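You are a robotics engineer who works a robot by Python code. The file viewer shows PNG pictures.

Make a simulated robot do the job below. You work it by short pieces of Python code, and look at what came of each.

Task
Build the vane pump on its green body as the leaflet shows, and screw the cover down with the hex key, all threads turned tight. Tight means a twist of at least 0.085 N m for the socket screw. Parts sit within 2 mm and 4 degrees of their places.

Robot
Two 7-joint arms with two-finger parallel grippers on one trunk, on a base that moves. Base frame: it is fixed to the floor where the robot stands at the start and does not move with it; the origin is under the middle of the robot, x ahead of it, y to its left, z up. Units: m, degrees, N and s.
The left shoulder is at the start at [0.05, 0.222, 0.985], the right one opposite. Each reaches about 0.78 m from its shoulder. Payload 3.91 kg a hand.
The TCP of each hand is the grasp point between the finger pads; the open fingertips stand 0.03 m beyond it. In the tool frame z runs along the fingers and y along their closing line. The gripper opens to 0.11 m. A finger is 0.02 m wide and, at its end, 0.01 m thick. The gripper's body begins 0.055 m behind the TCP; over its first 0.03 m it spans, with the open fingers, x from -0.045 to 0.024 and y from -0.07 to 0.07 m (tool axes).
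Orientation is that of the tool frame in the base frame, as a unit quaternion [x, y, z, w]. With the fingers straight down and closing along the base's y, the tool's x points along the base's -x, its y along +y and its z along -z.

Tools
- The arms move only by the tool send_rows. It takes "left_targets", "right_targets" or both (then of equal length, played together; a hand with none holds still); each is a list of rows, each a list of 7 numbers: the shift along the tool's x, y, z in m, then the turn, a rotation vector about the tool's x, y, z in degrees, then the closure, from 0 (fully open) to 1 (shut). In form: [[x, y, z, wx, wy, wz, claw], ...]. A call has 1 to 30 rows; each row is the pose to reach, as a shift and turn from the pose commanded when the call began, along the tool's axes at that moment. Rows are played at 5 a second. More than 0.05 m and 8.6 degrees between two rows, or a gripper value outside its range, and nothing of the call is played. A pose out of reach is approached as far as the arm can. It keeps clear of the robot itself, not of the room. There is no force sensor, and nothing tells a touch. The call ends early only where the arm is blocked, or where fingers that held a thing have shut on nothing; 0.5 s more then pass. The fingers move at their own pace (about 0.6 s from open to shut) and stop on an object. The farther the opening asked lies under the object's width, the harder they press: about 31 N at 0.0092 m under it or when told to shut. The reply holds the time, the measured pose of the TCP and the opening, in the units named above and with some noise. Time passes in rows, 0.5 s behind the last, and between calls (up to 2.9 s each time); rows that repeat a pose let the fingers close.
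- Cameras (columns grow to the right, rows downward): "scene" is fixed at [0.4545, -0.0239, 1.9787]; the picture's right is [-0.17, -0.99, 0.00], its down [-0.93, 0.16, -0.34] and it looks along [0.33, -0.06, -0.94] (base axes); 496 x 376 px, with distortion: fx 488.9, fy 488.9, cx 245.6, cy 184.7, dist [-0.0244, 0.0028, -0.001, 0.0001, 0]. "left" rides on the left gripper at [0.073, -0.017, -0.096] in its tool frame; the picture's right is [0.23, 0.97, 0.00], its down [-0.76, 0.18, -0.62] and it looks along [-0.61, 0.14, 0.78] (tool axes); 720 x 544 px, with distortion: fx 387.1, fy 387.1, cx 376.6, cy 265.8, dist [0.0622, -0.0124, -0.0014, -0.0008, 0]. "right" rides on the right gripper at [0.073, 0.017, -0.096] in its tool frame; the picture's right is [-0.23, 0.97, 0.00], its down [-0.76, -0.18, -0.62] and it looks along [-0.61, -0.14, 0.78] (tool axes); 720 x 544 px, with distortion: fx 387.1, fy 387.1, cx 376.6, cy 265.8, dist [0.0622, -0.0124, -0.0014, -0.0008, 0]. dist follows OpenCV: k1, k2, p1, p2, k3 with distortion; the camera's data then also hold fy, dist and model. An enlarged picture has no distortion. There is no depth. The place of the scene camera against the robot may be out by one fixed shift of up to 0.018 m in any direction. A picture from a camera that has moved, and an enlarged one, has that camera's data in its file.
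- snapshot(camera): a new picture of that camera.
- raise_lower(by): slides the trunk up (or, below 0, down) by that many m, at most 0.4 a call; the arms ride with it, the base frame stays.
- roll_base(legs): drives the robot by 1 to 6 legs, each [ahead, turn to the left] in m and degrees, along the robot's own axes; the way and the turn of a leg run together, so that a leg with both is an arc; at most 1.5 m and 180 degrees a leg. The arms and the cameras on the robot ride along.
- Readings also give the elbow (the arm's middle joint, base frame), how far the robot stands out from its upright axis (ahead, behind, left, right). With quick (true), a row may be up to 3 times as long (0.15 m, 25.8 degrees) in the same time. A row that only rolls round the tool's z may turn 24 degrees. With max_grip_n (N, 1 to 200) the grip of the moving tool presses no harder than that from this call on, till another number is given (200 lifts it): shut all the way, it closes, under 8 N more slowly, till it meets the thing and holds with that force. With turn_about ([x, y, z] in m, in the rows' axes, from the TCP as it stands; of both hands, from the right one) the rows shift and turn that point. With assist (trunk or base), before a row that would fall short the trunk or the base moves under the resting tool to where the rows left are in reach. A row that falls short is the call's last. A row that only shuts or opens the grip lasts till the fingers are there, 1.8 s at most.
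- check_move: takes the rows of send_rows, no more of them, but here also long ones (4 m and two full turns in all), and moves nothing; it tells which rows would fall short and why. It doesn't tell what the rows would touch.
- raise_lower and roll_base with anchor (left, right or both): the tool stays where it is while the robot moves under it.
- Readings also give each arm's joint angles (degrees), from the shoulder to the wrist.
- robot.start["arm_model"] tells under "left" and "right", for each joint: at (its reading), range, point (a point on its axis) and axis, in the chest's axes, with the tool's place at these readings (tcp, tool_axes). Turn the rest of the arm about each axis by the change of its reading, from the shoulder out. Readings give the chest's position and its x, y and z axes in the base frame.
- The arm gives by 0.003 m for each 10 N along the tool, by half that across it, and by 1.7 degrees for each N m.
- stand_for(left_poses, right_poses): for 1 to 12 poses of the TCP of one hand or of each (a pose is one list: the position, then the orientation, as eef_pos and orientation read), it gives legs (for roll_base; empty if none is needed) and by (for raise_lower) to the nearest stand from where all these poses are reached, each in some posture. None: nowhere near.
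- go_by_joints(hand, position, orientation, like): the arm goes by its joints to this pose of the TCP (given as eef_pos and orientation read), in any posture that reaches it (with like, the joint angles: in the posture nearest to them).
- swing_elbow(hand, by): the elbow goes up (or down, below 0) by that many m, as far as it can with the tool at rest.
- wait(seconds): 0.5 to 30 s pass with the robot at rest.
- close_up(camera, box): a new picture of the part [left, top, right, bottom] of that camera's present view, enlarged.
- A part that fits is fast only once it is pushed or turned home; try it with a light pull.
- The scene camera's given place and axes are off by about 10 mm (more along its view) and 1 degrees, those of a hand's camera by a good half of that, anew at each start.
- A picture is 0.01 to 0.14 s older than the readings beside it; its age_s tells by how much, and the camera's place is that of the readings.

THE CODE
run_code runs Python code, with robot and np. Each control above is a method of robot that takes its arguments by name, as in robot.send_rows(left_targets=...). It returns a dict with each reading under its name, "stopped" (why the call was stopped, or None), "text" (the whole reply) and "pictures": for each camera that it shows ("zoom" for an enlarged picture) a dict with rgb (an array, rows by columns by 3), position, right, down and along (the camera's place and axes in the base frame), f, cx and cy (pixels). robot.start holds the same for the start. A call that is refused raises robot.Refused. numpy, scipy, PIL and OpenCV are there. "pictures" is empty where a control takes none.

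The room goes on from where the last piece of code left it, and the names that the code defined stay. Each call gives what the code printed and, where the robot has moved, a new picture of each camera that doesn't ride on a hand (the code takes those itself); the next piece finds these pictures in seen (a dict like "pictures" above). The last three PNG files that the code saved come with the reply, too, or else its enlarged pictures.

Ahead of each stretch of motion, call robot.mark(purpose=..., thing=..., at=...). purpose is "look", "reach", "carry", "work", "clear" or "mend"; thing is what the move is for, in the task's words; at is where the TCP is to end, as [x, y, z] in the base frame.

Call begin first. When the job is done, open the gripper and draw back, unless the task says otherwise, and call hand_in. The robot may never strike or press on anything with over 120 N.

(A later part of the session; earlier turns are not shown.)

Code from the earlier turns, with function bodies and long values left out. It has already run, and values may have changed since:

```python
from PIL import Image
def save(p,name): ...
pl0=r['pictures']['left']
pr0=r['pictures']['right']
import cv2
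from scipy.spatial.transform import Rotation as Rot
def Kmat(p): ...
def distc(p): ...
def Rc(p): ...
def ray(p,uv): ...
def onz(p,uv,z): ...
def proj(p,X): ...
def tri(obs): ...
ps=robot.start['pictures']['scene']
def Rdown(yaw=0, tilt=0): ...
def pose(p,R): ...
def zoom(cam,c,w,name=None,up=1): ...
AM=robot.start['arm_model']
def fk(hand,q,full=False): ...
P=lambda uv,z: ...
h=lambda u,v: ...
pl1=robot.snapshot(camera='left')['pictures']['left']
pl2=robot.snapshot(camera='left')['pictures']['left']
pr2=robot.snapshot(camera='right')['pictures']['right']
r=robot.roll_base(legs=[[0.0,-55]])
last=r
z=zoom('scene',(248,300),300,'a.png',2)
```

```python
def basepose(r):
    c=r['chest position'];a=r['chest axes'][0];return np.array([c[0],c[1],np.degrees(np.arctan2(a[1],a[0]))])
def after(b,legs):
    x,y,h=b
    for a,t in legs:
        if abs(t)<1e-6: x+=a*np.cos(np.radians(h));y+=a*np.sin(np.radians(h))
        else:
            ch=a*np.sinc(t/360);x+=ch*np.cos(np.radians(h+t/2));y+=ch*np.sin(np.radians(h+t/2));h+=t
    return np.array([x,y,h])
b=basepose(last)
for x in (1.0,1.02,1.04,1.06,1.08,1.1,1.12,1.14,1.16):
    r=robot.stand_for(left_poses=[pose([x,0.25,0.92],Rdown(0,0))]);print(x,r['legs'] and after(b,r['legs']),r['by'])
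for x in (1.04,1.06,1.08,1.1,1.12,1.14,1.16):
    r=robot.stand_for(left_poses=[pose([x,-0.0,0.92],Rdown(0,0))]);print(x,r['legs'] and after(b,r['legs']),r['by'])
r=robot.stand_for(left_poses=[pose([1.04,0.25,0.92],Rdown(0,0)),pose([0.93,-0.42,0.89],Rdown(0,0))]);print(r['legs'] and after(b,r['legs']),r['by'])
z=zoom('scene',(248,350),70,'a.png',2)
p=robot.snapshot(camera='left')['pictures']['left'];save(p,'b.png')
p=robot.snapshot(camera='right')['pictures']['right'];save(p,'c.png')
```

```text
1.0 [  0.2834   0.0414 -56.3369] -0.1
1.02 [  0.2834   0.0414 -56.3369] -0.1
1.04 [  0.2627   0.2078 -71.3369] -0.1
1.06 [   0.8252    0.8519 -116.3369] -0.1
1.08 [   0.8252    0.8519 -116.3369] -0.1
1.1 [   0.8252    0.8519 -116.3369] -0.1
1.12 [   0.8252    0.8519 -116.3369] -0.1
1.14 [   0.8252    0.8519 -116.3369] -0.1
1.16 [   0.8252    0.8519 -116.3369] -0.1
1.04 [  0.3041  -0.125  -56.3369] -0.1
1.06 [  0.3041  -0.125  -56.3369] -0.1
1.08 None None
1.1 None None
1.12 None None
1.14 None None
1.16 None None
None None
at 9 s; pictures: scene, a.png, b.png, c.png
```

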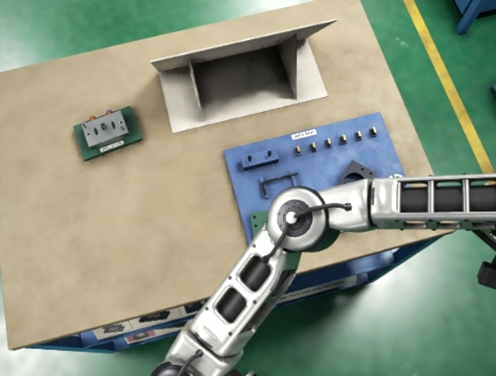

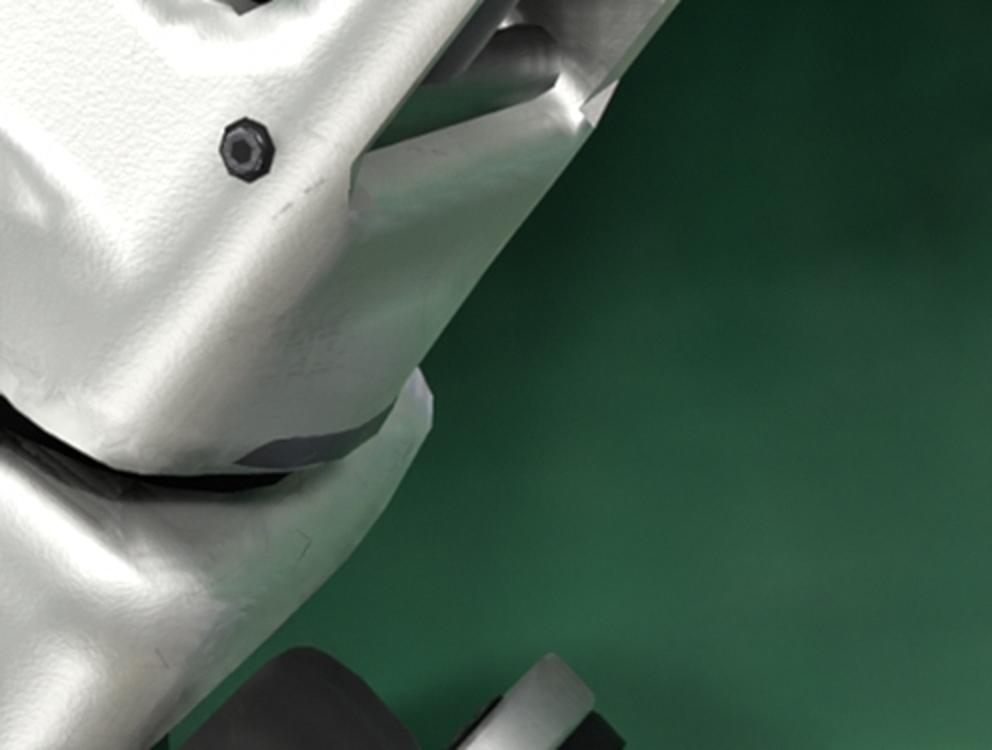

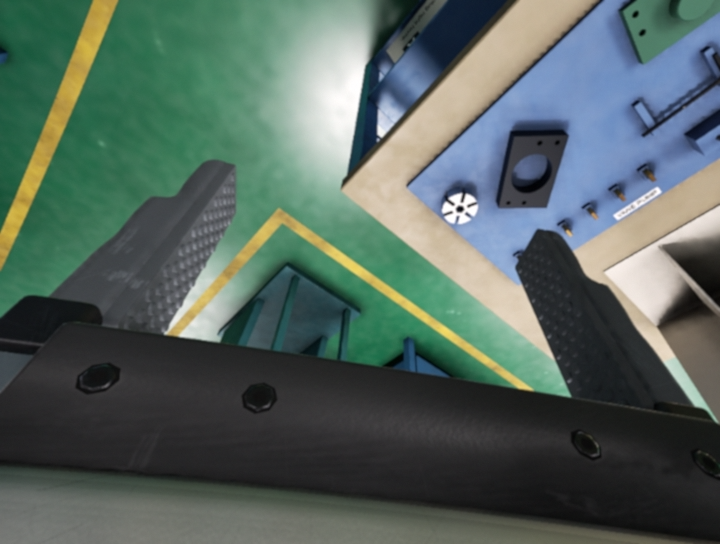

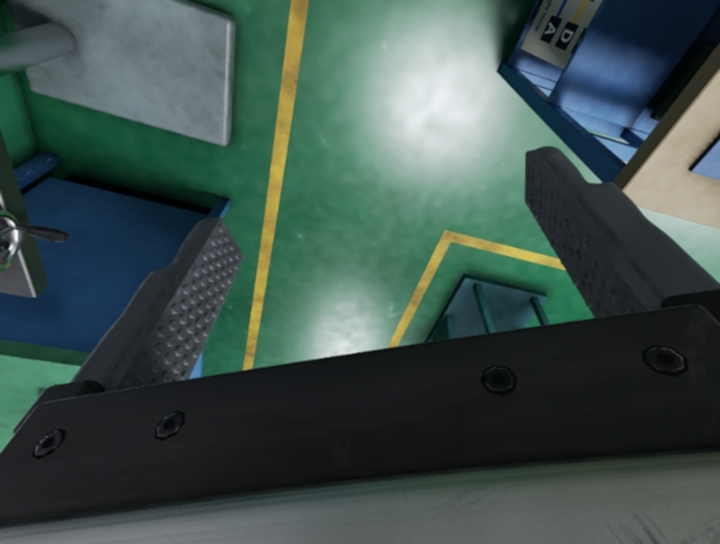

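```python
pr3=p; pl3=robot.snapshot(camera='left')['pictures']['left']
print([onz(pr3,uv,z) for uv,z in [((230,145),0.05),((232,20),0.05),((60,40),0.05),((228,198),0.1),((65,237),0.9),((35,297),0.9),((298,0),0),((250,368),0)]])
from scipy.optimize import least_squares
def chest_of(b,z): return np.array([b[0],b[1],z]),Rot.from_euler('z',b[2],degrees=True).as_matrix()
def chest_r(r): return np.array(r['chest position']),np.array(r['chest axes']).T
LIM=np.array(AM['left']['range'])
def ik(hand,P,R,ch,q0,w=0.002):
    c,C=ch;Pl=C.T@(np.array(P)-c);Rl=C.T@R.as_matrix();q0=np.clip(np.array(q0,float),LIM[:,0]+1.5,LIM[:,1]-1.5)
    def f(q):
        p,rr=fk(hand,q);return np.r_[(p-Pl)*1000,np.degrees(Rot.from_matrix(rr@Rl.T).as_rotvec())*3,w*(q-q0)]
    s=least_squares(f,q0,bounds=(LIM[:,0]+1,LIM[:,1]-1),max_nfev=60);return s.x,np.linalg.norm(s.fun[:6])
def ikall(P,R,ch,sw=range(-180,180,10),hand='left'):
    # analytic-ish enumeration over the elbow's swivel (0 = elbow up)
    c,C=ch;Pl=C.T@(np.array(P)-c);Rl=C.T@R.as_matrix();S=np.array([0.05,0.2222,0]);Wp=Pl-0.19*Rl[:,2];d=np.linalg.norm(Wp-S)
    l1=np.hypot(.2976,.02);l2=np.hypot(.288,.02)
    if d>=l1+l2: return d,[]
    q4=np.pi-np.arccos((l1*l1+l2*l2-d*d)/(2*l1*l2))+np.arctan2(.02,.2976)+np.arctan2(.02,.288)
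    R4=Rot.from_rotvec([0,-q4,0]);e0=np.array([.02,0,-.2976]);w0=e0+R4.apply([-.02,0,-.288])
    u0=w0/d;v0=e0-u0*(e0@u0);v0/=np.linalg.norm(v0);F0=np.array([u0,v0,np.cross(u0,v0)]).T
    u=(Wp-S)/d;up=np.array([0,0,1.])-u*u[2];up/=np.linalg.norm(up);out=[]
    wrap=lambda a:(np.array(a)+180)%360-180
    for s in sw:
        v=Rot.from_rotvec(-u*np.radians(s)).apply(up);Rs=np.array([u,v,np.cross(u,v)]).T@F0.T
        a,b_,c_=Rot.from_matrix(Rs).as_euler('YXZ',degrees=True)
        Rw=(Rs@R4.as_matrix()).T@Rl@np.diag([-1,1,-1.])
        e,f,g=Rot.from_matrix(Rw).as_euler('ZYZ',degrees=True)
        for sh in ([-a,b_,c_],[-a+180,180-b_,c_+180]):
            for wr in ([e,-f,g],[e+180,f,g+180]):
                q=wrap(sh+[np.degrees(q4)]+wr);m=np.minimum(q-LIM[:,0],LIM[:,1]-q).min()
                if m>0: out.append((s,q.round(0),round(m)))
    return d,out
d,o=ikall(last['left_eef_pos'],Rot.from_quat(last['left_orientation']),chest_r(last));print(d,*o,sep='\n')
ch=chest_of([0.3,-0.117,-77],1.225)
def Rcam(yaw,tilt):
    # camera on the far/upper side; fingers lean toward heading yaw
    return Rdown(yaw,tilt)*Rot.from_euler('z',180,degrees=True)
for P,R in [([1.165,-0.11,1.21],Rcam(0,30))]:
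    d,o=ikall(P,R,ch,range(-120,121,20));print(d,*o,sep='\n')
ch=chest_of([0.33,0.0,-77],1.13)
for n,P,R in [('body',[1.04,.25,.93],Rdown(13,0)),('ring',[.80,-.33,.88],Rdown(-50,0)),('cover',[.745,-.12,.89],Rdown(0,0))]:
    d,o=ikall(P,R,ch,range(-120,121,20));print(n,d,*o,sep='\n')
```

```text
[array([-0.1333, -1.0833,  0.05  ]), array([-0.1705, -0.7007,  0.05  ]), array([-0.6347, -0.9416,  0.05  ]), array([-0.1043, -1.2692,  0.1   ]), array([-0.1626, -0.8982,  0.9   ]), array([-0.2225, -1.0568,  0.9   ]), array([-0.0072, -0.5908,  0.    ]), array([ 0.1383, -2.4316,  0.    ])]
0.5342783886800527
(20, array([ 143.,   -3., -146.,   57.,  162.,  -90.,   29.]), 1)
(20, array([ 143.,   -3., -146.,   57.,  -18.,   90., -151.]), 1)
(30, array([ 140.,    1., -137.,   57.,  154.,  -92.,   34.]), 10)
(30, array([ 140.,    1., -137.,   57.,  -26.,   92., -146.]), 10)
(40, array([ 137.,    4., -128.,   57.,  145.,  -94.,   38.]), 19)
(40, array([ 137.,    4., -128.,   57.,  -35.,   94., -142.]), 19)
(50, array([ 133.,    7., -119.,   57.,  137.,  -97.,   42.]), 18)
(50, array([ 133.,    7., -119.,   57.,  -43.,   97., -138.]), 18)
(60, array([ 129.,    9., -110.,   57.,  128., -101.,   45.]), 14)
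(60, array([ 129.,    9., -110.,   57.,  -52.,  101., -135.]), 14)
(70, array([ 124.,   10., -100.,   57.,  120., -105.,   48.]), 10)
(70, array([ 124.,   10., -100.,   57.,  -60.,  105., -132.]), 10)
(80, array([ 119.,   10.,  -91.,   57.,  112., -109.,   50.]), 6)
(80, array([ 119.,   10.,  -91.,   57.,  -68.,  109., -130.]), 6)
(90, array([ 115.,   10.,  -81.,   57.,  104., -114.,   52.]), 1)
(90, array([ 115.,   10.,  -81.,   57.,  -76.,  114., -128.]), 1)
0.5625200455012404
(-120, array([100.,  60.,  49.,  41., -57., -86., 161.]), 11)
(-120, array([100.,  60.,  49.,  41., 123.,  86., -19.]), 29)
(-100, array([110.,  56.,  59.,  41., -75., -80., 159.]), 13)
(-100, array([110.,  56.,  59.,  41., 105.,  80., -21.]), 35)
(-80, array([120.,  53.,  69.,  41., -94., -73., 158.]), 14)
(-80, array([120.,  53.,  69.,  41.,  86.,  73., -22.]), 39)
(-80, array([ -60.,  127., -111.,   41.,  -94.,  -73.,  158.]), 6)
(-80, array([ -60.,  127., -111.,   41.,   86.,   73.,  -22.]), 6)
(-60, array([ 131.,   51.,   79.,   41., -113.,  -66.,  160.]), 12)
(-60, array([131.,  51.,  79.,  41.,  67.,  66., -20.]), 39)
(-60, array([ -49.,  129., -101.,   41., -113.,  -66.,  160.]), 12)
(-60, array([ -49.,  129., -101.,   41.,   67.,   66.,  -20.]), 17)
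(-40, array([ 142.,   50.,   90.,   41., -134.,  -60.,  164.]), 8)
(-40, array([142.,  50.,  90.,  41.,  46.,  60., -16.]), 28)
(-40, array([ -38.,  130.,  -90.,   41., -134.,  -60.,  164.]), 8)
(-40, array([-38., 130., -90.,  41.,  46.,  60., -16.]), 17)
(-20, array([ 153.,   51.,  100.,   41., -156.,  -56.,  171.]), 1)
(-20, array([153.,  51., 100.,  41.,  24.,  56.,  -9.]), 17)
(-20, array([ -27.,  129.,  -80.,   41., -156.,  -56.,  171.]), 1)
(-20, array([-27., 129., -80.,  41.,  24.,  56.,  -9.]), 18)
(0, array([163.,  53., 111.,  41.,   0.,  55.,  -1.]), 7)
(0, array([-17., 127., -69.,  41.,   0.,  55.,  -1.]), 20)
(20, array([ -6., 124., -59.,  41., -23.,  56.,   8.]), 23)
(40, array([   4.,  120.,  -49.,   41.,  134.,  -60., -165.]), 7)
(40, array([  4., 120., -49.,  41., -46.,  60.,  15.]), 27)
(60, array([  14.,  115.,  -39.,   41.,  114.,  -66., -161.]), 11)
(60, array([ 14., 115., -39.,  41., -66.,  66.,  19.]), 32)
(80, array([  25.,  110.,  -30.,   41.,   94.,  -73., -159.]), 13)
(80, array([ 25., 110., -30.,  41., -86.,  73.,  21.]), 37)
(100, array([  35.,  104.,  -21.,   41.,   76.,  -80., -160.]), 12)
(100, array([  35.,  104.,  -21.,   41., -104.,   80.,   20.]), 35)
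(120, array([  46.,   97.,  -13.,   41.,   57.,  -86., -163.]), 9)
(120, array([  46.,   97.,  -13.,   41., -123.,   86.,   17.]), 29)
body
0.5427074389598106
(-120, array([  32.,   74.,  120.,   53.,  -62., -102.,  -38.]), 13)
(-120, array([ 32.,  74., 120.,  53., 118., 102., 142.]), 13)
(-100, array([ 65.,  78., 106.,  53., -81., -94., -41.]), 21)
(-100, array([ 65.,  78., 106.,  53.,  99.,  94., 139.]), 21)
(-80, array([107.,  78.,  83.,  53., -98., -85., -41.]), 30)
(-80, array([107.,  78.,  83.,  53.,  82.,  85., 139.]), 30)
(-60, array([ 145.,   76.,   64.,   53., -117.,  -76.,  -38.]), 25)
(-60, array([145.,  76.,  64.,  53.,  63.,  76., 142.]), 25)
(-60, array([ -35.,  104., -116.,   53., -117.,  -76.,  -38.]), 31)
(-60, array([ -35.,  104., -116.,   53.,   63.,   76.,  142.]), 30)
(-40, array([  -9.,  109., -124.,   53., -136.,  -69.,  -32.]), 23)
(-40, array([  -9.,  109., -124.,   53.,   44.,   69.,  148.]), 23)
(-20, array([  11.,  114., -124.,   53., -158.,  -64.,  -24.]), 6)
(-20, array([  11.,  114., -124.,   53.,   22.,   64.,  156.]), 16)
(0, array([  28.,  118., -121.,   53.,    0.,   62.,  166.]), 6)
(20, array([  43.,  123., -116.,   53.,  158.,  -64.,   -4.]), 6)
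(40, array([  57.,  126., -110.,   53.,  136.,  -69.,    4.]), 21)
(60, array([  71.,  128., -103.,   53.,  117.,  -76.,    9.]), 19)
(60, array([  71.,  128., -103.,   53.,  -63.,   76., -171.]), 1)
(80, array([ 85., 130., -95.,  53.,  98., -85.,  12.]), 17)
(80, array([  85.,  130.,  -95.,   53.,  -82.,   85., -168.]), 4)
(100, array([ 98., 130., -88.,  53.,  81., -94.,  12.]), 17)
(100, array([  98.,  130.,  -88.,   53.,  -99.,   94., -168.]), 4)
(120, array([ 112.,  129.,  -80.,   53.,   62., -102.,    9.]), 13)
(120, array([ 112.,  129.,  -80.,   53., -118.,  102., -171.]), 1)
ring
0.4147538108782119
(-120, array([  60.,  -21.,   64.,   98.,  -63., -107.,  -40.]), 2)
(-120, array([ 60., -21.,  64.,  98., 117., 107., 140.]), 2)
(-60, array([ 107.,  -18.,  122.,   98., -104.,  -62.,  -45.]), 5)
(-60, array([107., -18., 122.,  98.,  76.,  62., 135.]), 5)
(-40, array([ 118.,   -8.,  138.,   98., -121.,  -48.,  -38.]), 9)
(-40, array([118.,  -8., 138.,  98.,  59.,  48., 142.]), 9)
(40, array([-47., 133.,  11.,  98., 121., -48.,  46.]), 14)
(40, array([ -47.,  133.,   11.,   98.,  -59.,   48., -134.]), 14)
(60, array([-56., 119.,  33.,  98., 104., -62.,  53.]), 10)
(60, array([ -56.,  119.,   33.,   98.,  -76.,   62., -127.]), 10)
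(80, array([  95.,   70., -108.,   98.,   90.,  -77.,   55.]), 38)
(80, array([  95.,   70., -108.,   98.,  -90.,   77., -125.]), 38)
(100, array([ 54.,  68., -55.,  98.,  77., -92.,  53.]), 23)
(100, array([  54.,   68.,  -55.,   98., -103.,   92., -127.]), 23)
(120, array([  33.,   56.,  -24.,   98.,   63., -107.,   48.]), 8)
(120, array([  33.,   56.,  -24.,   98., -117.,  107., -132.]), 8)
cover
0.22861965515955665
(-80, array([ 95., -23., 107., 142., -81., -77., -43.]), 0)
(-80, array([ 95., -23., 107., 142.,  99.,  77., 137.]), 0)
(-60, array([113., -15., 121., 142., -85., -58., -45.]), 2)
(-60, array([113., -15., 121., 142.,  95.,  58., 135.]), 2)
(-40, array([128.,  -4., 131., 142., -91., -39., -46.]), 2)
(-40, array([128.,  -4., 131., 142.,  89.,  39., 134.]), 2)
(-20, array([142.,   9., 137., 142., -99., -20., -43.]), 2)
(-20, array([142.,   9., 137., 142.,  81.,  20., 137.]), 2)
(0, array([ 154.,   23.,  141.,  142.,   -0.,    4., -147.]), 2)
(20, array([168.,  37., 142., 142.,  99., -20., 109.]), 2)
(20, array([168.,  37., 142., 142., -81.,  20., -71.]), 2)
(20, array([-12., 143., -38., 142.,  99., -20., 109.]), 2)
(20, array([-12., 143., -38., 142., -81.,  20., -71.]), 2)
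(40, array([  5., 128., -43., 142.,  91., -39., 112.]), 2)
(40, array([  5., 128., -43., 142., -89.,  39., -68.]), 2)
(60, array([ 32., 116., -59., 142.,  85., -58., 111.]), 2)
(60, array([ 32., 116., -59., 142., -95.,  58., -69.]), 2)
(80, array([ 78., 112., -94., 142.,  81., -77., 108.]), 2)
(80, array([ 78., 112., -94., 142., -99.,  77., -72.]), 2)
(100, array([-60.,  62.,  55., 142.,  75., -96., 104.]), 2)
(100, array([ -60.,   62.,   55.,  142., -105.,   96.,  -76.]), 2)
(100, array([ 120.,  118., -125.,  142.,   75.,  -96.,  104.]), 2)
(100, array([ 120.,  118., -125.,  142., -105.,   96.,  -76.]), 2)
(120, array([ -35.,   49.,   41.,  142.,   68., -114.,   98.]), 1)
(120, array([ -35.,   49.,   41.,  142., -112.,  114.,  -82.]), 1)
(120, array([ 145.,  131., -139.,  142.,   68., -114.,   98.]), 1)
(120, array([ 145.,  131., -139.,  142., -112.,  114.,  -82.]), 1)
at 9 s; pictures: none, as the robot has not moved
```

```python
# nominal hand-eye from a picture and its reading
def nominal(p,pos,quat):
    R=Rot.from_quat(quat).as_matrix();return R.T@(p['position']-np.array(pos)),R.T@Rc(p)
print(nominal(pl0,robot.start['left_eef_pos'],robot.start['left_orientation']))
print(nominal(pl3,last['left_eef_pos'],last['left_orientation']))
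HT0=np.array([0.073,-0.017,-0.096]);HR0=nominal(pl0,robot.start['left_eef_pos'],robot.start['left_orientation'])[1]
def camat(P,R):
    M=R.as_matrix();C=M@HR0
    return dict(position=np.array(P)+M@HT0,right=C[:,0],down=C[:,1],along=C[:,2],f=387.1,cx=376.6,cy=265.8,dist=pl0['dist'])
mask=np.ones((544,720),np.uint8)
cv2.fillPoly(mask,[np.array([(0,295),(45,295),(145,195),(205,155),(240,160),(240,215),(170,335),(570,395),(512,265),(538,225),(565,232),(615,285),(690,400),(720,405),(720,544),(0,544)])],0)
ey=np.array([-0.087,0.996,0]);Bb=np.array([1.217,-0.097,0.85]);Bt=np.array([1.077,-0.109,1.108])
G=np.array([Bb+(Bt-Bb)*s+ey*t for s in np.linspace(0,1,7) for t in np.linspace(-.21,.21,11)])
nrm=np.cross(ey,Bt-Bb);nrm/=np.linalg.norm(nrm)
S=np.array([0.528,-0.116,1.225]);res=[]
for zt in (1.2,1.23,1.26,1.3,1.34):
  for tilt in range(10,55,5):
    for yaw in range(-30,40,5):
        R=Rcam(yaw,tilt);zz=R.as_matrix()[:,2];wz=zt-0.19*zz[2]
        W=np.array([S[0]+np.sqrt(0.565**2-(wz-S[2])**2),-0.11,wz]);P=W+0.19*zz;c=camat(P,R);uv=proj(c,G).round().astype(int)
        ok=[(0<=u<720 and 0<=v<544 and mask[v,u]) for u,v in uv];dv=c['position']-(Bb+Bt)/2
        res.append((zt,round(np.mean(ok),2),tilt,yaw,round(np.degrees(np.arcsin(dv@nrm/np.linalg.norm(dv))),1),P))
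  print(*sorted([x for x in res if x[0]==zt],key=lambda x:(-x[1],-x[4]))[:3],sep='\n')
```

```text
(array([ 0.0743, -0.0158, -0.0952]), array([[ 0.2272, -0.7603, -0.6086],
       [ 0.9739,  0.1771,  0.1423],
       [-0.0004, -0.625 ,  0.7806]]))
(array([ 0.0742, -0.0165, -0.0958]), array([[ 0.2272, -0.7614, -0.607 ],
       [ 0.9738,  0.178 ,  0.1412],
       [ 0.0006, -0.6233,  0.7819]]))
(1.2, np.float64(0.92), 15, -5, np.float64(31.9), array([ 1.1193, -0.1143,  1.2   ]))
(1.2, np.float64(0.9), 15, -10, np.float64(31.8), array([ 1.1187, -0.1185,  1.2   ]))
(1.2, np.float64(0.9), 15, 0, np.float64(31.8), array([ 1.1195, -0.11  ,  1.2   ]))
(1.23, np.float64(0.94), 15, -5, np.float64(30.1), array([ 1.1096, -0.1143,  1.23  ]))
(1.23, np.float64(0.94), 15, -10, np.float64(30.0), array([ 1.109 , -0.1185,  1.23  ]))
(1.23, np.float64(0.92), 15, -15, np.float64(29.8), array([ 1.1081, -0.1227,  1.23  ]))
(1.26, np.float64(0.97), 15, -5, np.float64(28.3), array([ 1.098 , -0.1143,  1.26  ]))
(1.26, np.float64(0.96), 15, -10, np.float64(28.2), array([ 1.0975, -0.1185,  1.26  ]))
(1.26, np.float64(0.95), 15, 0, np.float64(28.2), array([ 1.0982, -0.11  ,  1.26  ]))
(1.3, np.float64(0.97), 20, 0, np.float64(26.9), array([ 1.0979, -0.11  ,  1.3   ]))
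(1.3, np.float64(0.97), 20, 5, np.float64(26.8), array([ 1.0977, -0.1043,  1.3   ]))
(1.3, np.float64(0.96), 20, -5, np.float64(27.0), array([ 1.0977, -0.1157,  1.3   ]))
(1.34, np.float64(1.0), 20, 5, np.float64(24.3), array([ 1.0755, -0.1043,  1.34  ]))
(1.34, np.float64(0.99), 20, -5, np.float64(24.5), array([ 1.0755, -0.1157,  1.34  ]))
(1.34, np.float64(0.99), 20, -10, np.float64(24.4), array([ 1.0748, -0.1213,  1.34  ]))
at 9 s; pictures: none, as the robot has not moved
```

```python
robot.mark(purpose='look',thing='leaflet',at=[1.095,-0.114,1.26])
r=robot.roll_base(legs=[[0.11,0],[0.04,-18]]);print(r['text']);last=r
P=np.array([1.095,-0.114,1.26]);R=Rcam(-5,15)
d,o=ikall(P,R,chest_r(last),[30,40,50]);print(d,*o,sep='\n')
if r['stopped'] is None and d<0.575:
    q=[x[1] for x in o if x[0]==40 and x[1][5]>0 and x[1][1]>90][0]
    r=robot.go_by_joints(hand='left',position=P.tolist(),orientation=R.as_quat().tolist(),like=q.tolist());print(r['text']);last=r
    pl4=robot.snapshot(camera='left')['pictures']['left'];save(pl4,'a.png')
```

```text
time: 10.8
left_eef_pos: [0.4915, -0.5859, 1.2841]
left_orientation: [0.606, 0.796, -0.001, 0.002]
left_gripper_width: 0.11
left_joint angles: [114.3, 10.2, -80.0, 57.0, -76.5, 114.3, -128.1]
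left_elbow: [0.6312, -0.3664, 1.3508]
right_eef_pos: [0.1293, -0.5603, 1.3212]
right_orientation: [0.605, 0.796, 0.0, 0.001]
right_gripper_width: 0.1099
right_joint angles: [-15.7, 137.0, 41.2, 92.8, -43.3, 101.2, -148.3]
right_elbow: [-0.0681, -0.3583, 1.4371]
trunk travel left (down, up): [-0.467, 0.015]
robot x, y, heading: [0.2985, -0.1283, -74.4]
stands out: [0.543, 0.293, 0.325, 0.489]
chest position: [0.2984, -0.126, 1.2256]
chest axes: [[0.2673, -0.9636, 0.0], [0.9636, 0.2673, -0.0007], [0.0007, 0.0002, 1.0]]
0.5640220206380854
(30, array([ -3., 129., -50.,  40., -29.,  80.,   5.]), 18)
(40, array([  1., 127., -43.,  40., -39.,  82.,   7.]), 20)
(50, array([   5.,  124.,  -37.,   40.,  132.,  -84., -170.]), 2)
(50, array([  5., 124., -37.,  40., -48.,  84.,  10.]), 23)
time: 16.1
left_eef_pos: [1.0955, -0.1155, 1.2599]
left_orientation: [0.99, -0.043, 0.131, 0.004]
left_gripper_width: 0.11
left_joint angles: [1.3, 127.1, -43.7, 40.3, -38.6, 81.7, 7.6]
left_elbow: [0.7686, -0.0623, 1.3941]
right_eef_pos: [0.1289, -0.5595, 1.3204]
right_orientation: [0.606, 0.796, 0.001, 0.0]
right_gripper_width: 0.1099
right_joint angles: [-15.7, 137.0, 41.2, 92.9, -43.3, 101.1, -148.3]
right_elbow: [-0.0656, -0.3626, 1.4372]
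trunk travel left (down, up): [-0.467, 0.015]
robot x, y, heading: [0.2985, -0.1285, -74.4]
stands out: [0.418, 0.293, 0.839, 0.49]
chest position: [0.2991, -0.1271, 1.2261]
chest axes: [[0.2668, -0.9638, 0.0001], [0.9638, 0.2668, -0.0001], [0.0001, 0.0001, 1.0]]
at 16 s; pictures: scene, a.png
```

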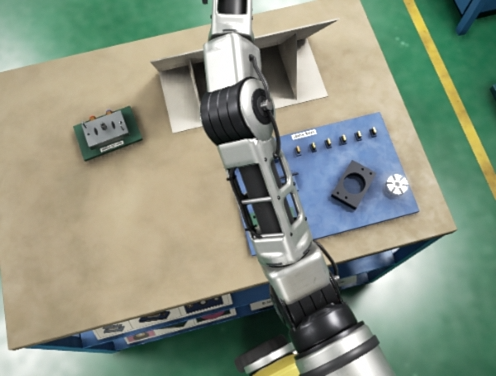

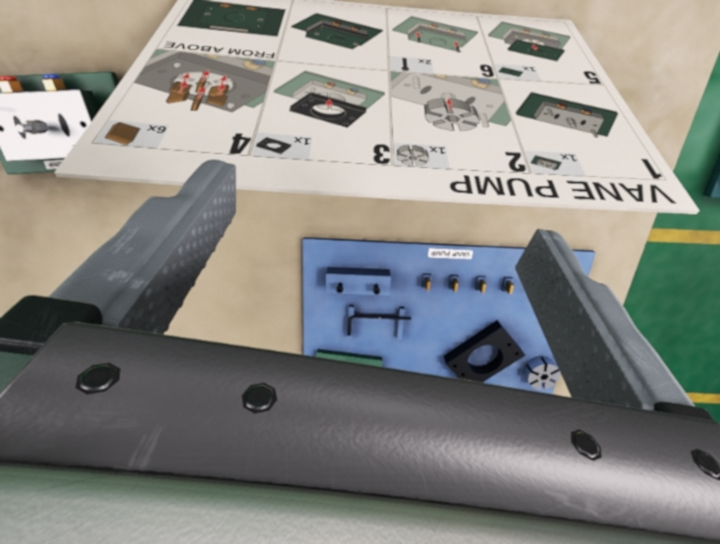

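```python
tiles=[]
for v in (45,120,180):
    for u in range(90,700,100):
        tiles.append(zoom('left',(u,v),120))
# leaflet plane from its corners
A=onz(pl4,(698,211),1.108);Bc=onz(pl4,(56,175),1.108);print(A,Bc,np.linalg.norm(A-Bc))
ex=(Bc-A)/np.linalg.norm(Bc-A);hx=np.cross(ex,[0,0,1.]);ed=hx*np.sin(np.radians(30))+np.array([0,0,-1])*np.cos(np.radians(30))
def rect(tiles,O,ex,ey_,w,h,s):
    U,V=np.meshgrid(np.arange(w)*s,np.arange(h)*s);X=O+U[...,None]*ex+V[...,None]*ey_;out=np.zeros((h,w,3));wt=np.zeros((h,w))
    for t in tiles:
        c=(X-t['position'])@Rc(t);x=c[...,0]/c[...,2];y=c[...,1]/c[...,2];k=distc(t);r2=x*x+y*y;g=1+k[0]*r2+k[1]*r2*r2
        xd=x*g+2*k[2]*x*y+k[3]*(r2+2*x*x);yd=y*g+k[2]*(r2+2*y*y)+2*k[3]*x*y
        u=(xd*t['f']+t['cx']).astype('f4');v=(yd*t['f']+t['cy']).astype('f4');H,W=t['rgb'].shape[:2]
        m=np.clip(np.minimum(np.minimum(u,W-1-u),np.minimum(v,H-1-v)),0,None)**2*(c[...,2]>0)*(t['f']/400)**6
        out+=cv2.remap(t['rgb'],u,v,cv2.INTER_CUBIC)*m[...,None];wt+=m
    return (out/np.maximum(wt,1e-9)[...,None]).clip(0,255).astype('u1')
im=rect(tiles,A,ex,ed,2700,1950,0.00016);leaf=im
Image.fromarray(im).resize((1350,975),Image.LANCZOS).save('a.png')
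Image.fromarray(im[200:1100,1300:]).save('b.png');Image.fromarray(im[200:1100,:1400]).save('c.png')
```

```text
[ 1.0936 -0.3554  1.108 ] [1.0664 0.0751 1.108 ] 0.4312989415528994
at 16 s; pictures: a.png, b.png, c.png
```

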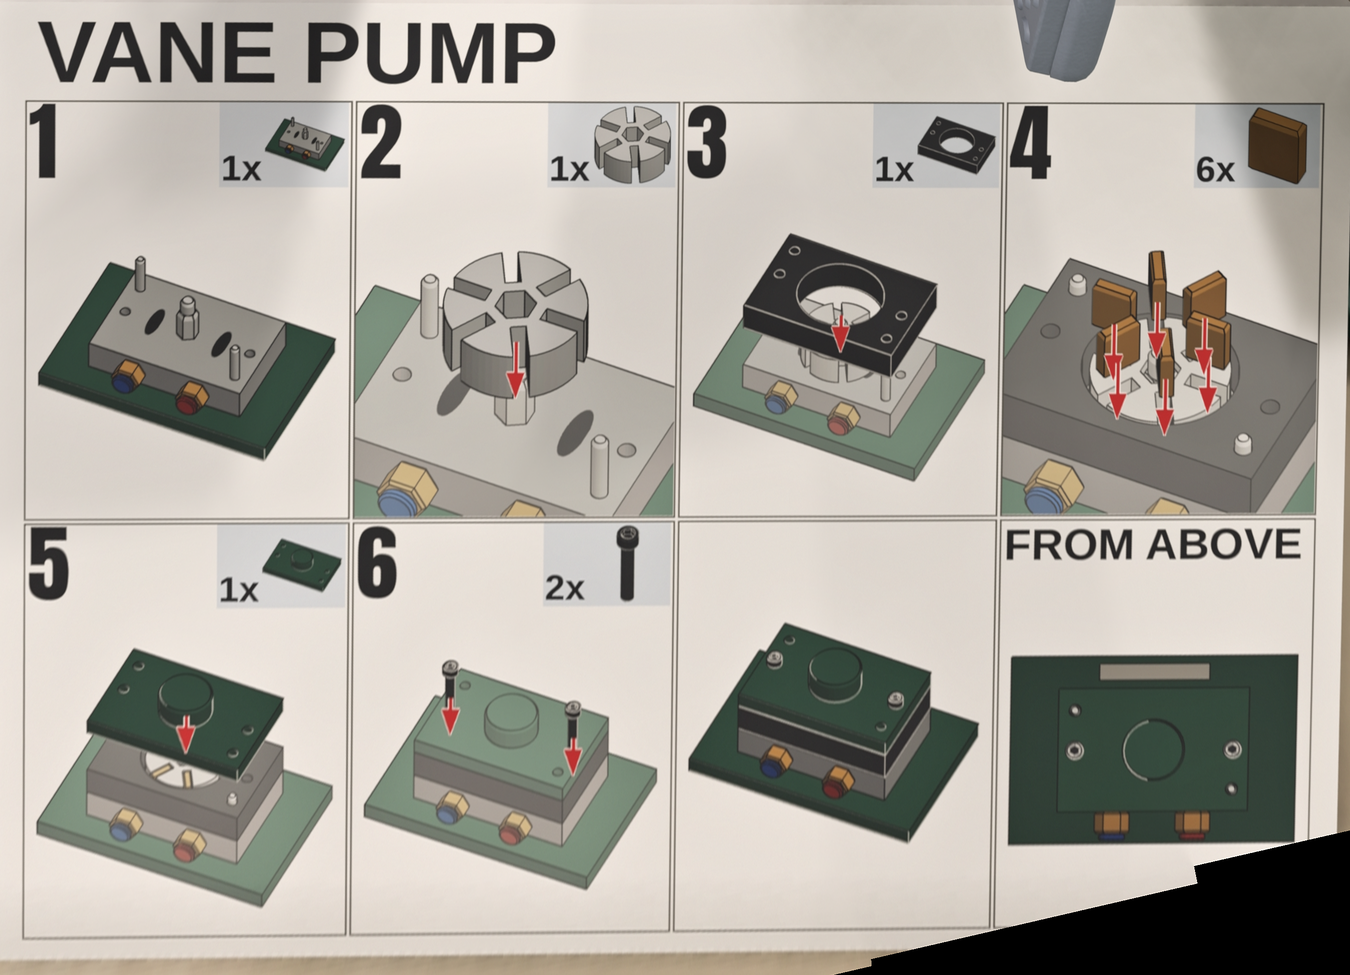

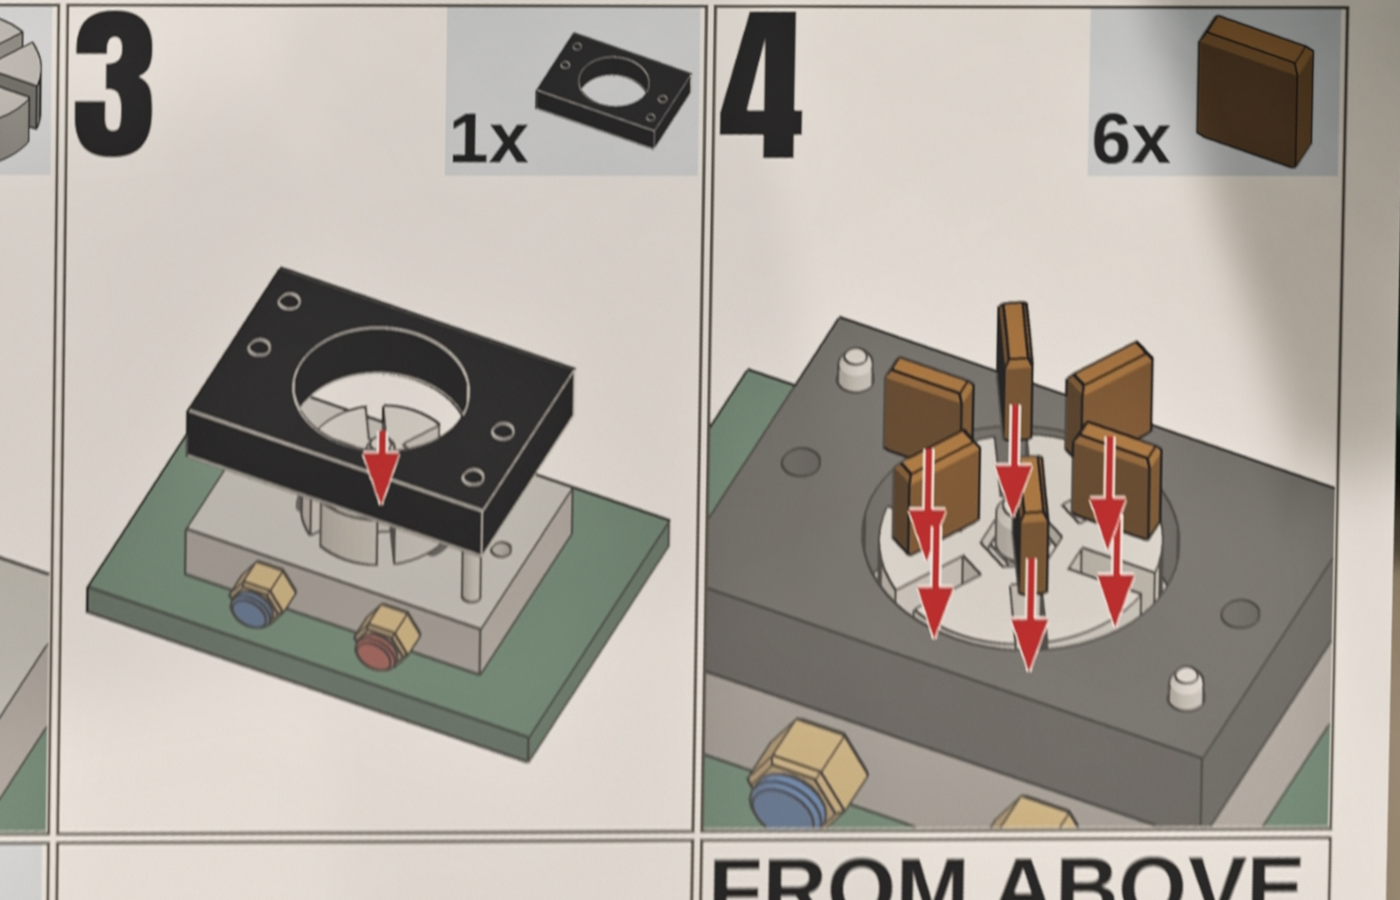

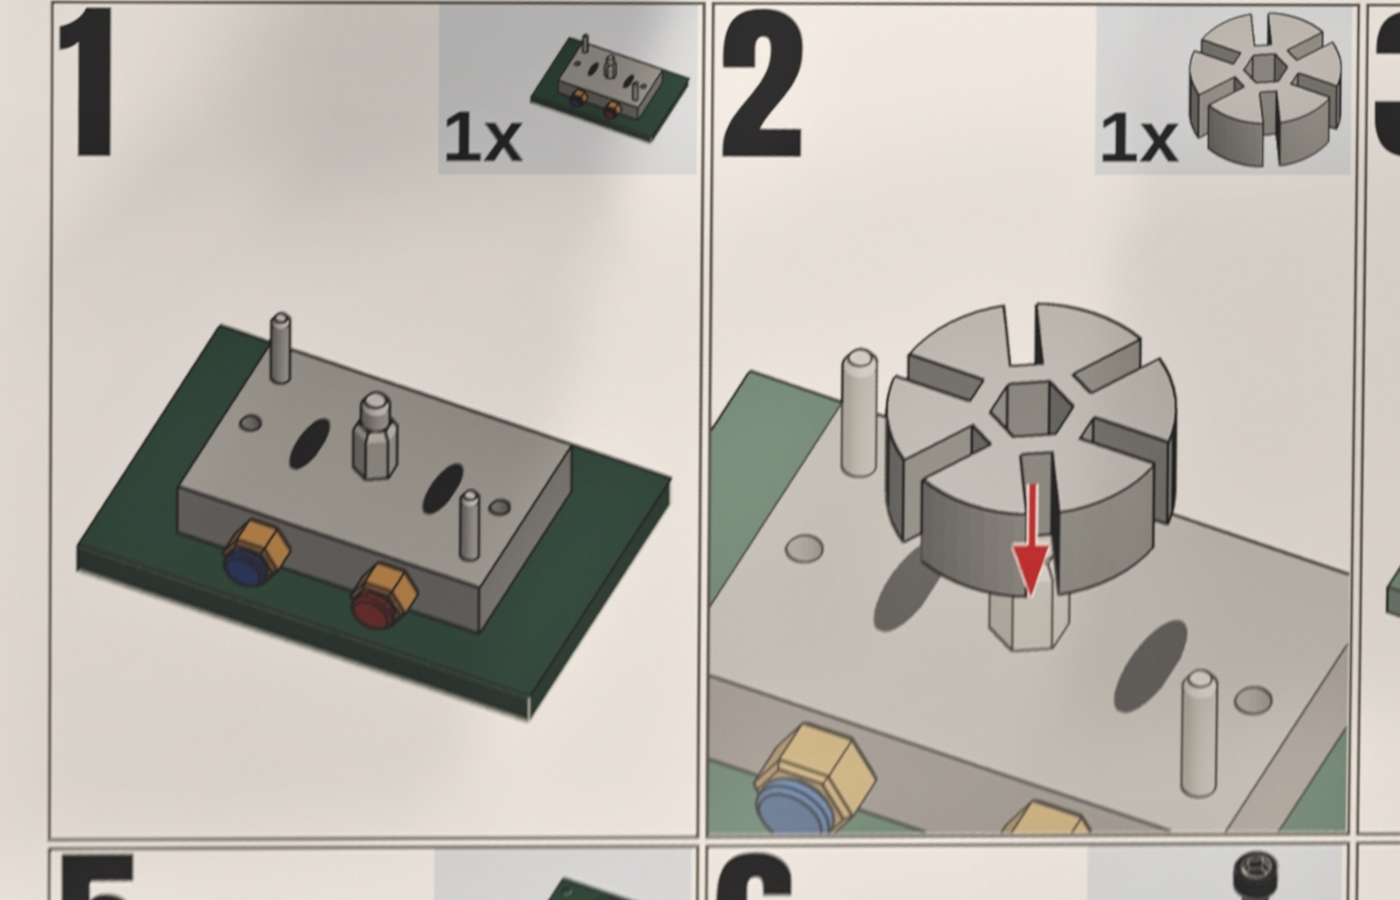

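```python
rd4=last
z=zoom('scene',(280,340),110,'a.png',2);zbase=z
z4b=zoom('left',(62,122),124,'b.png',2)
z4r=zoom('left',(503,352),130,'c.png',2)
z4k=zoom('left',(365,302),130);z4v=zoom('left',(468,280),130)
```

```text
at 16 s; pictures: a.png, b.png, c.png
```

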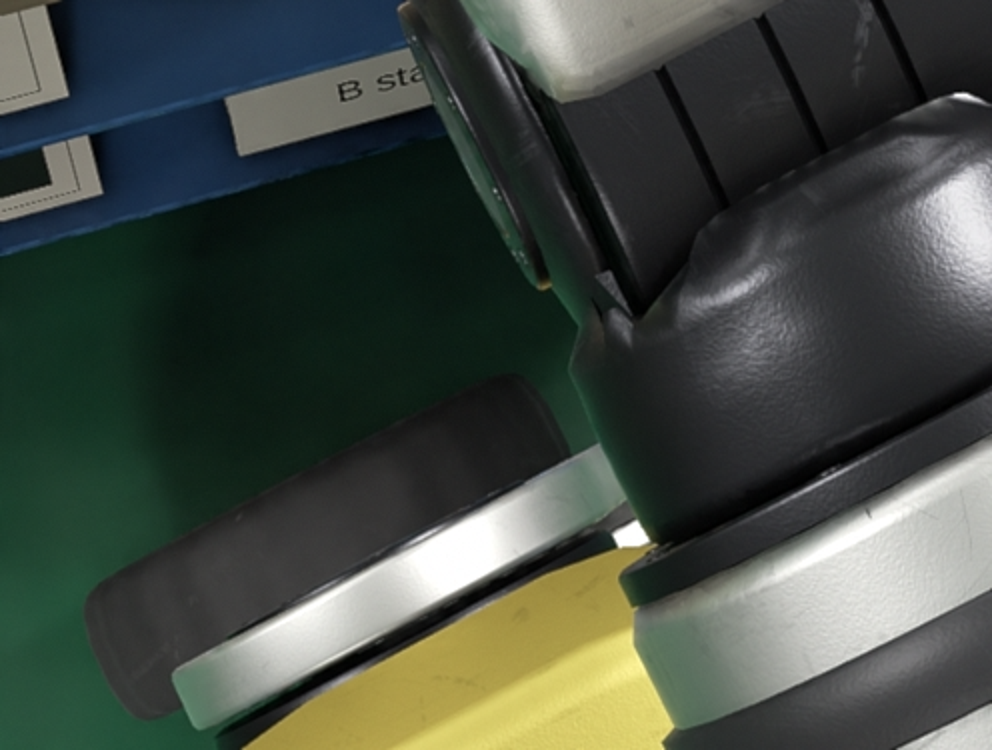

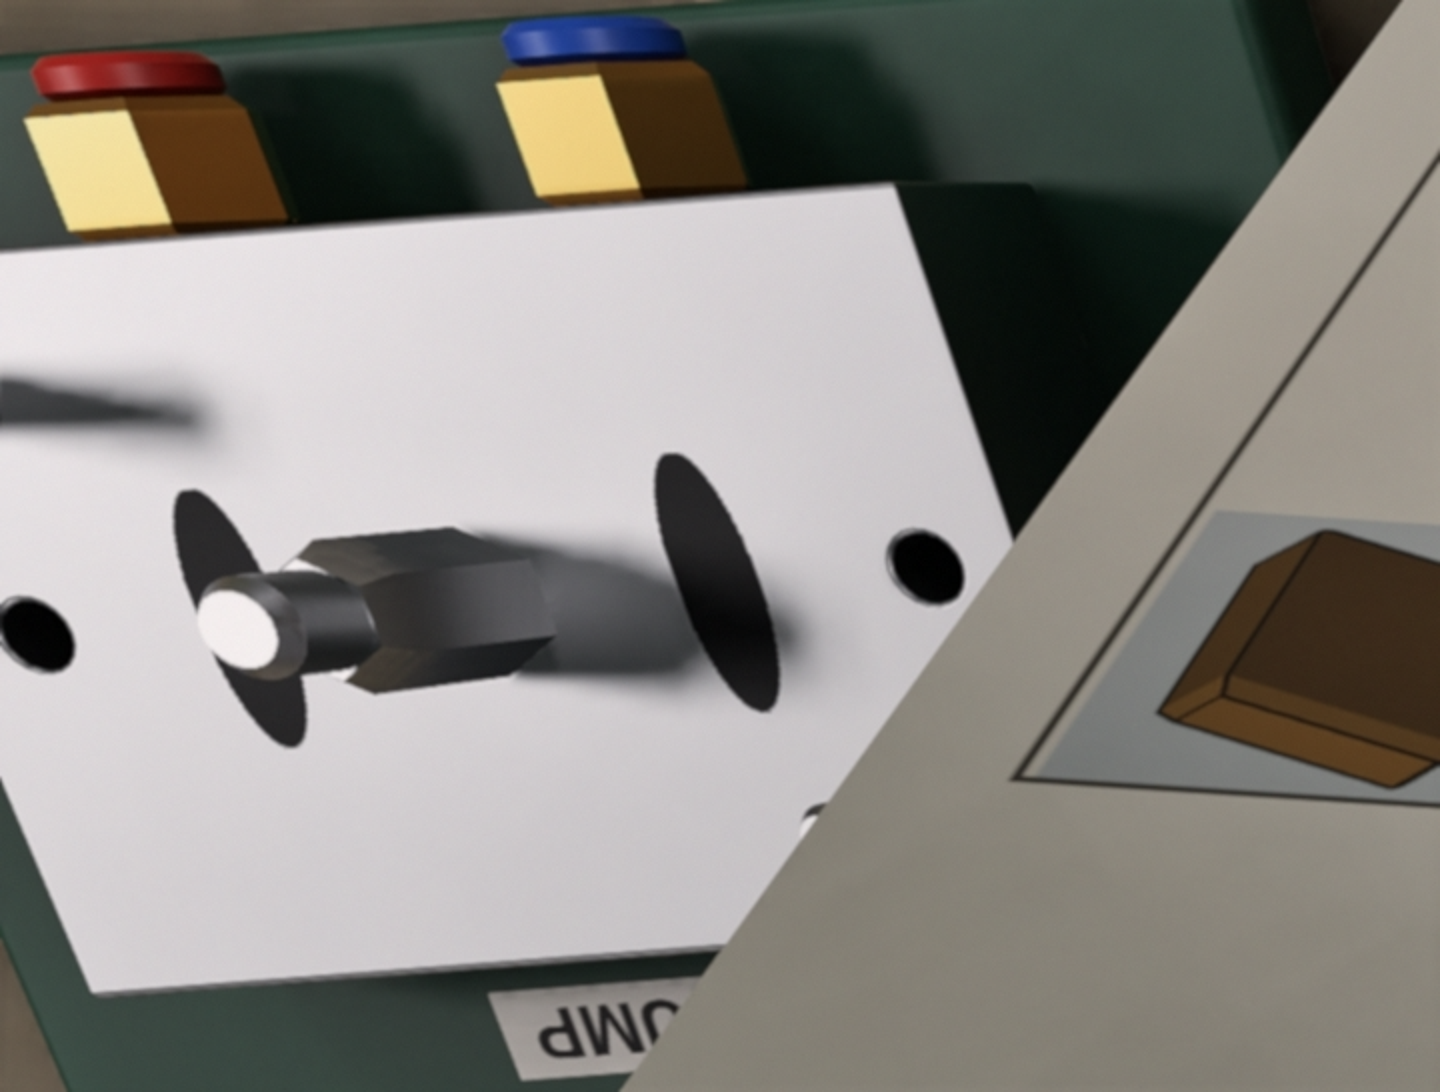

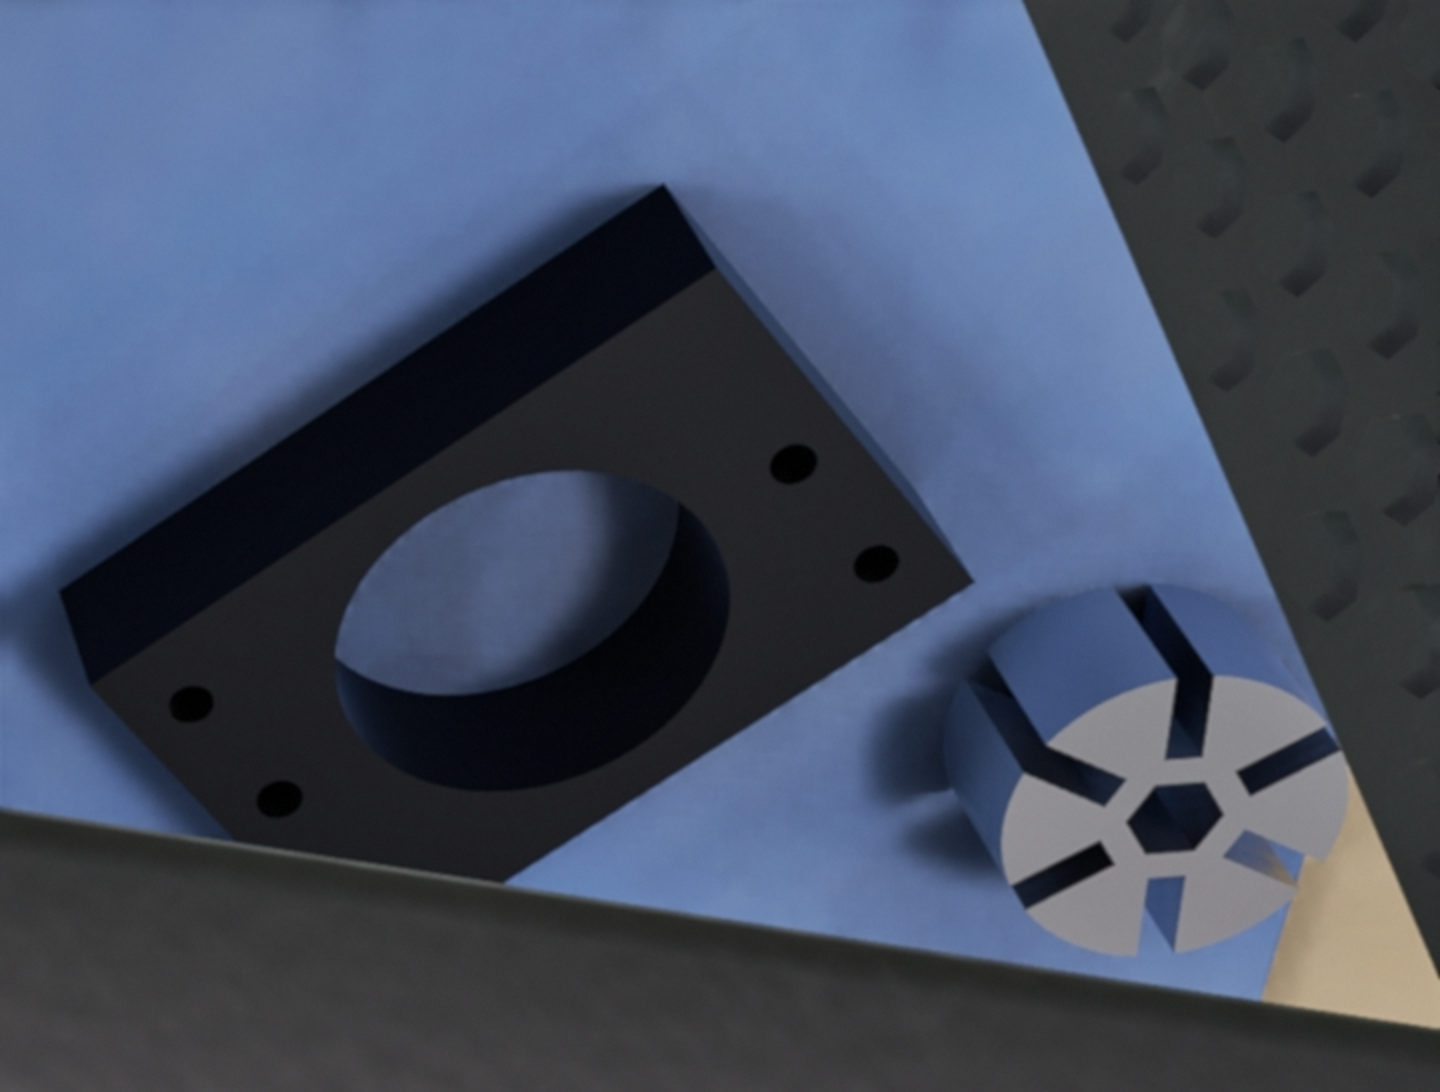

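```python
def show(p,name,up=2):
    im=Image.fromarray(p['rgb']);im.resize((im.width*up,im.height*up),Image.BICUBIC).save(name)
show(z4k,'a.png');show(z4v,'b.png')
print([onz(zbase,h(*uv),0.1) for uv in [(95,588),(505,375),(0,255),(440,140)]],onz(zbase,h(0,155),0.42))
```

```text
[array([0.4668, 0.0115, 0.1   ]), array([ 0.52  , -0.1678,  0.1   ]), array([0.6018, 0.0295, 0.1   ]), array([ 0.6168, -0.159 ,  0.1   ])] [0.6097 0.0153 0.42  ]
at 16 s; pictures: a.png, b.png
```

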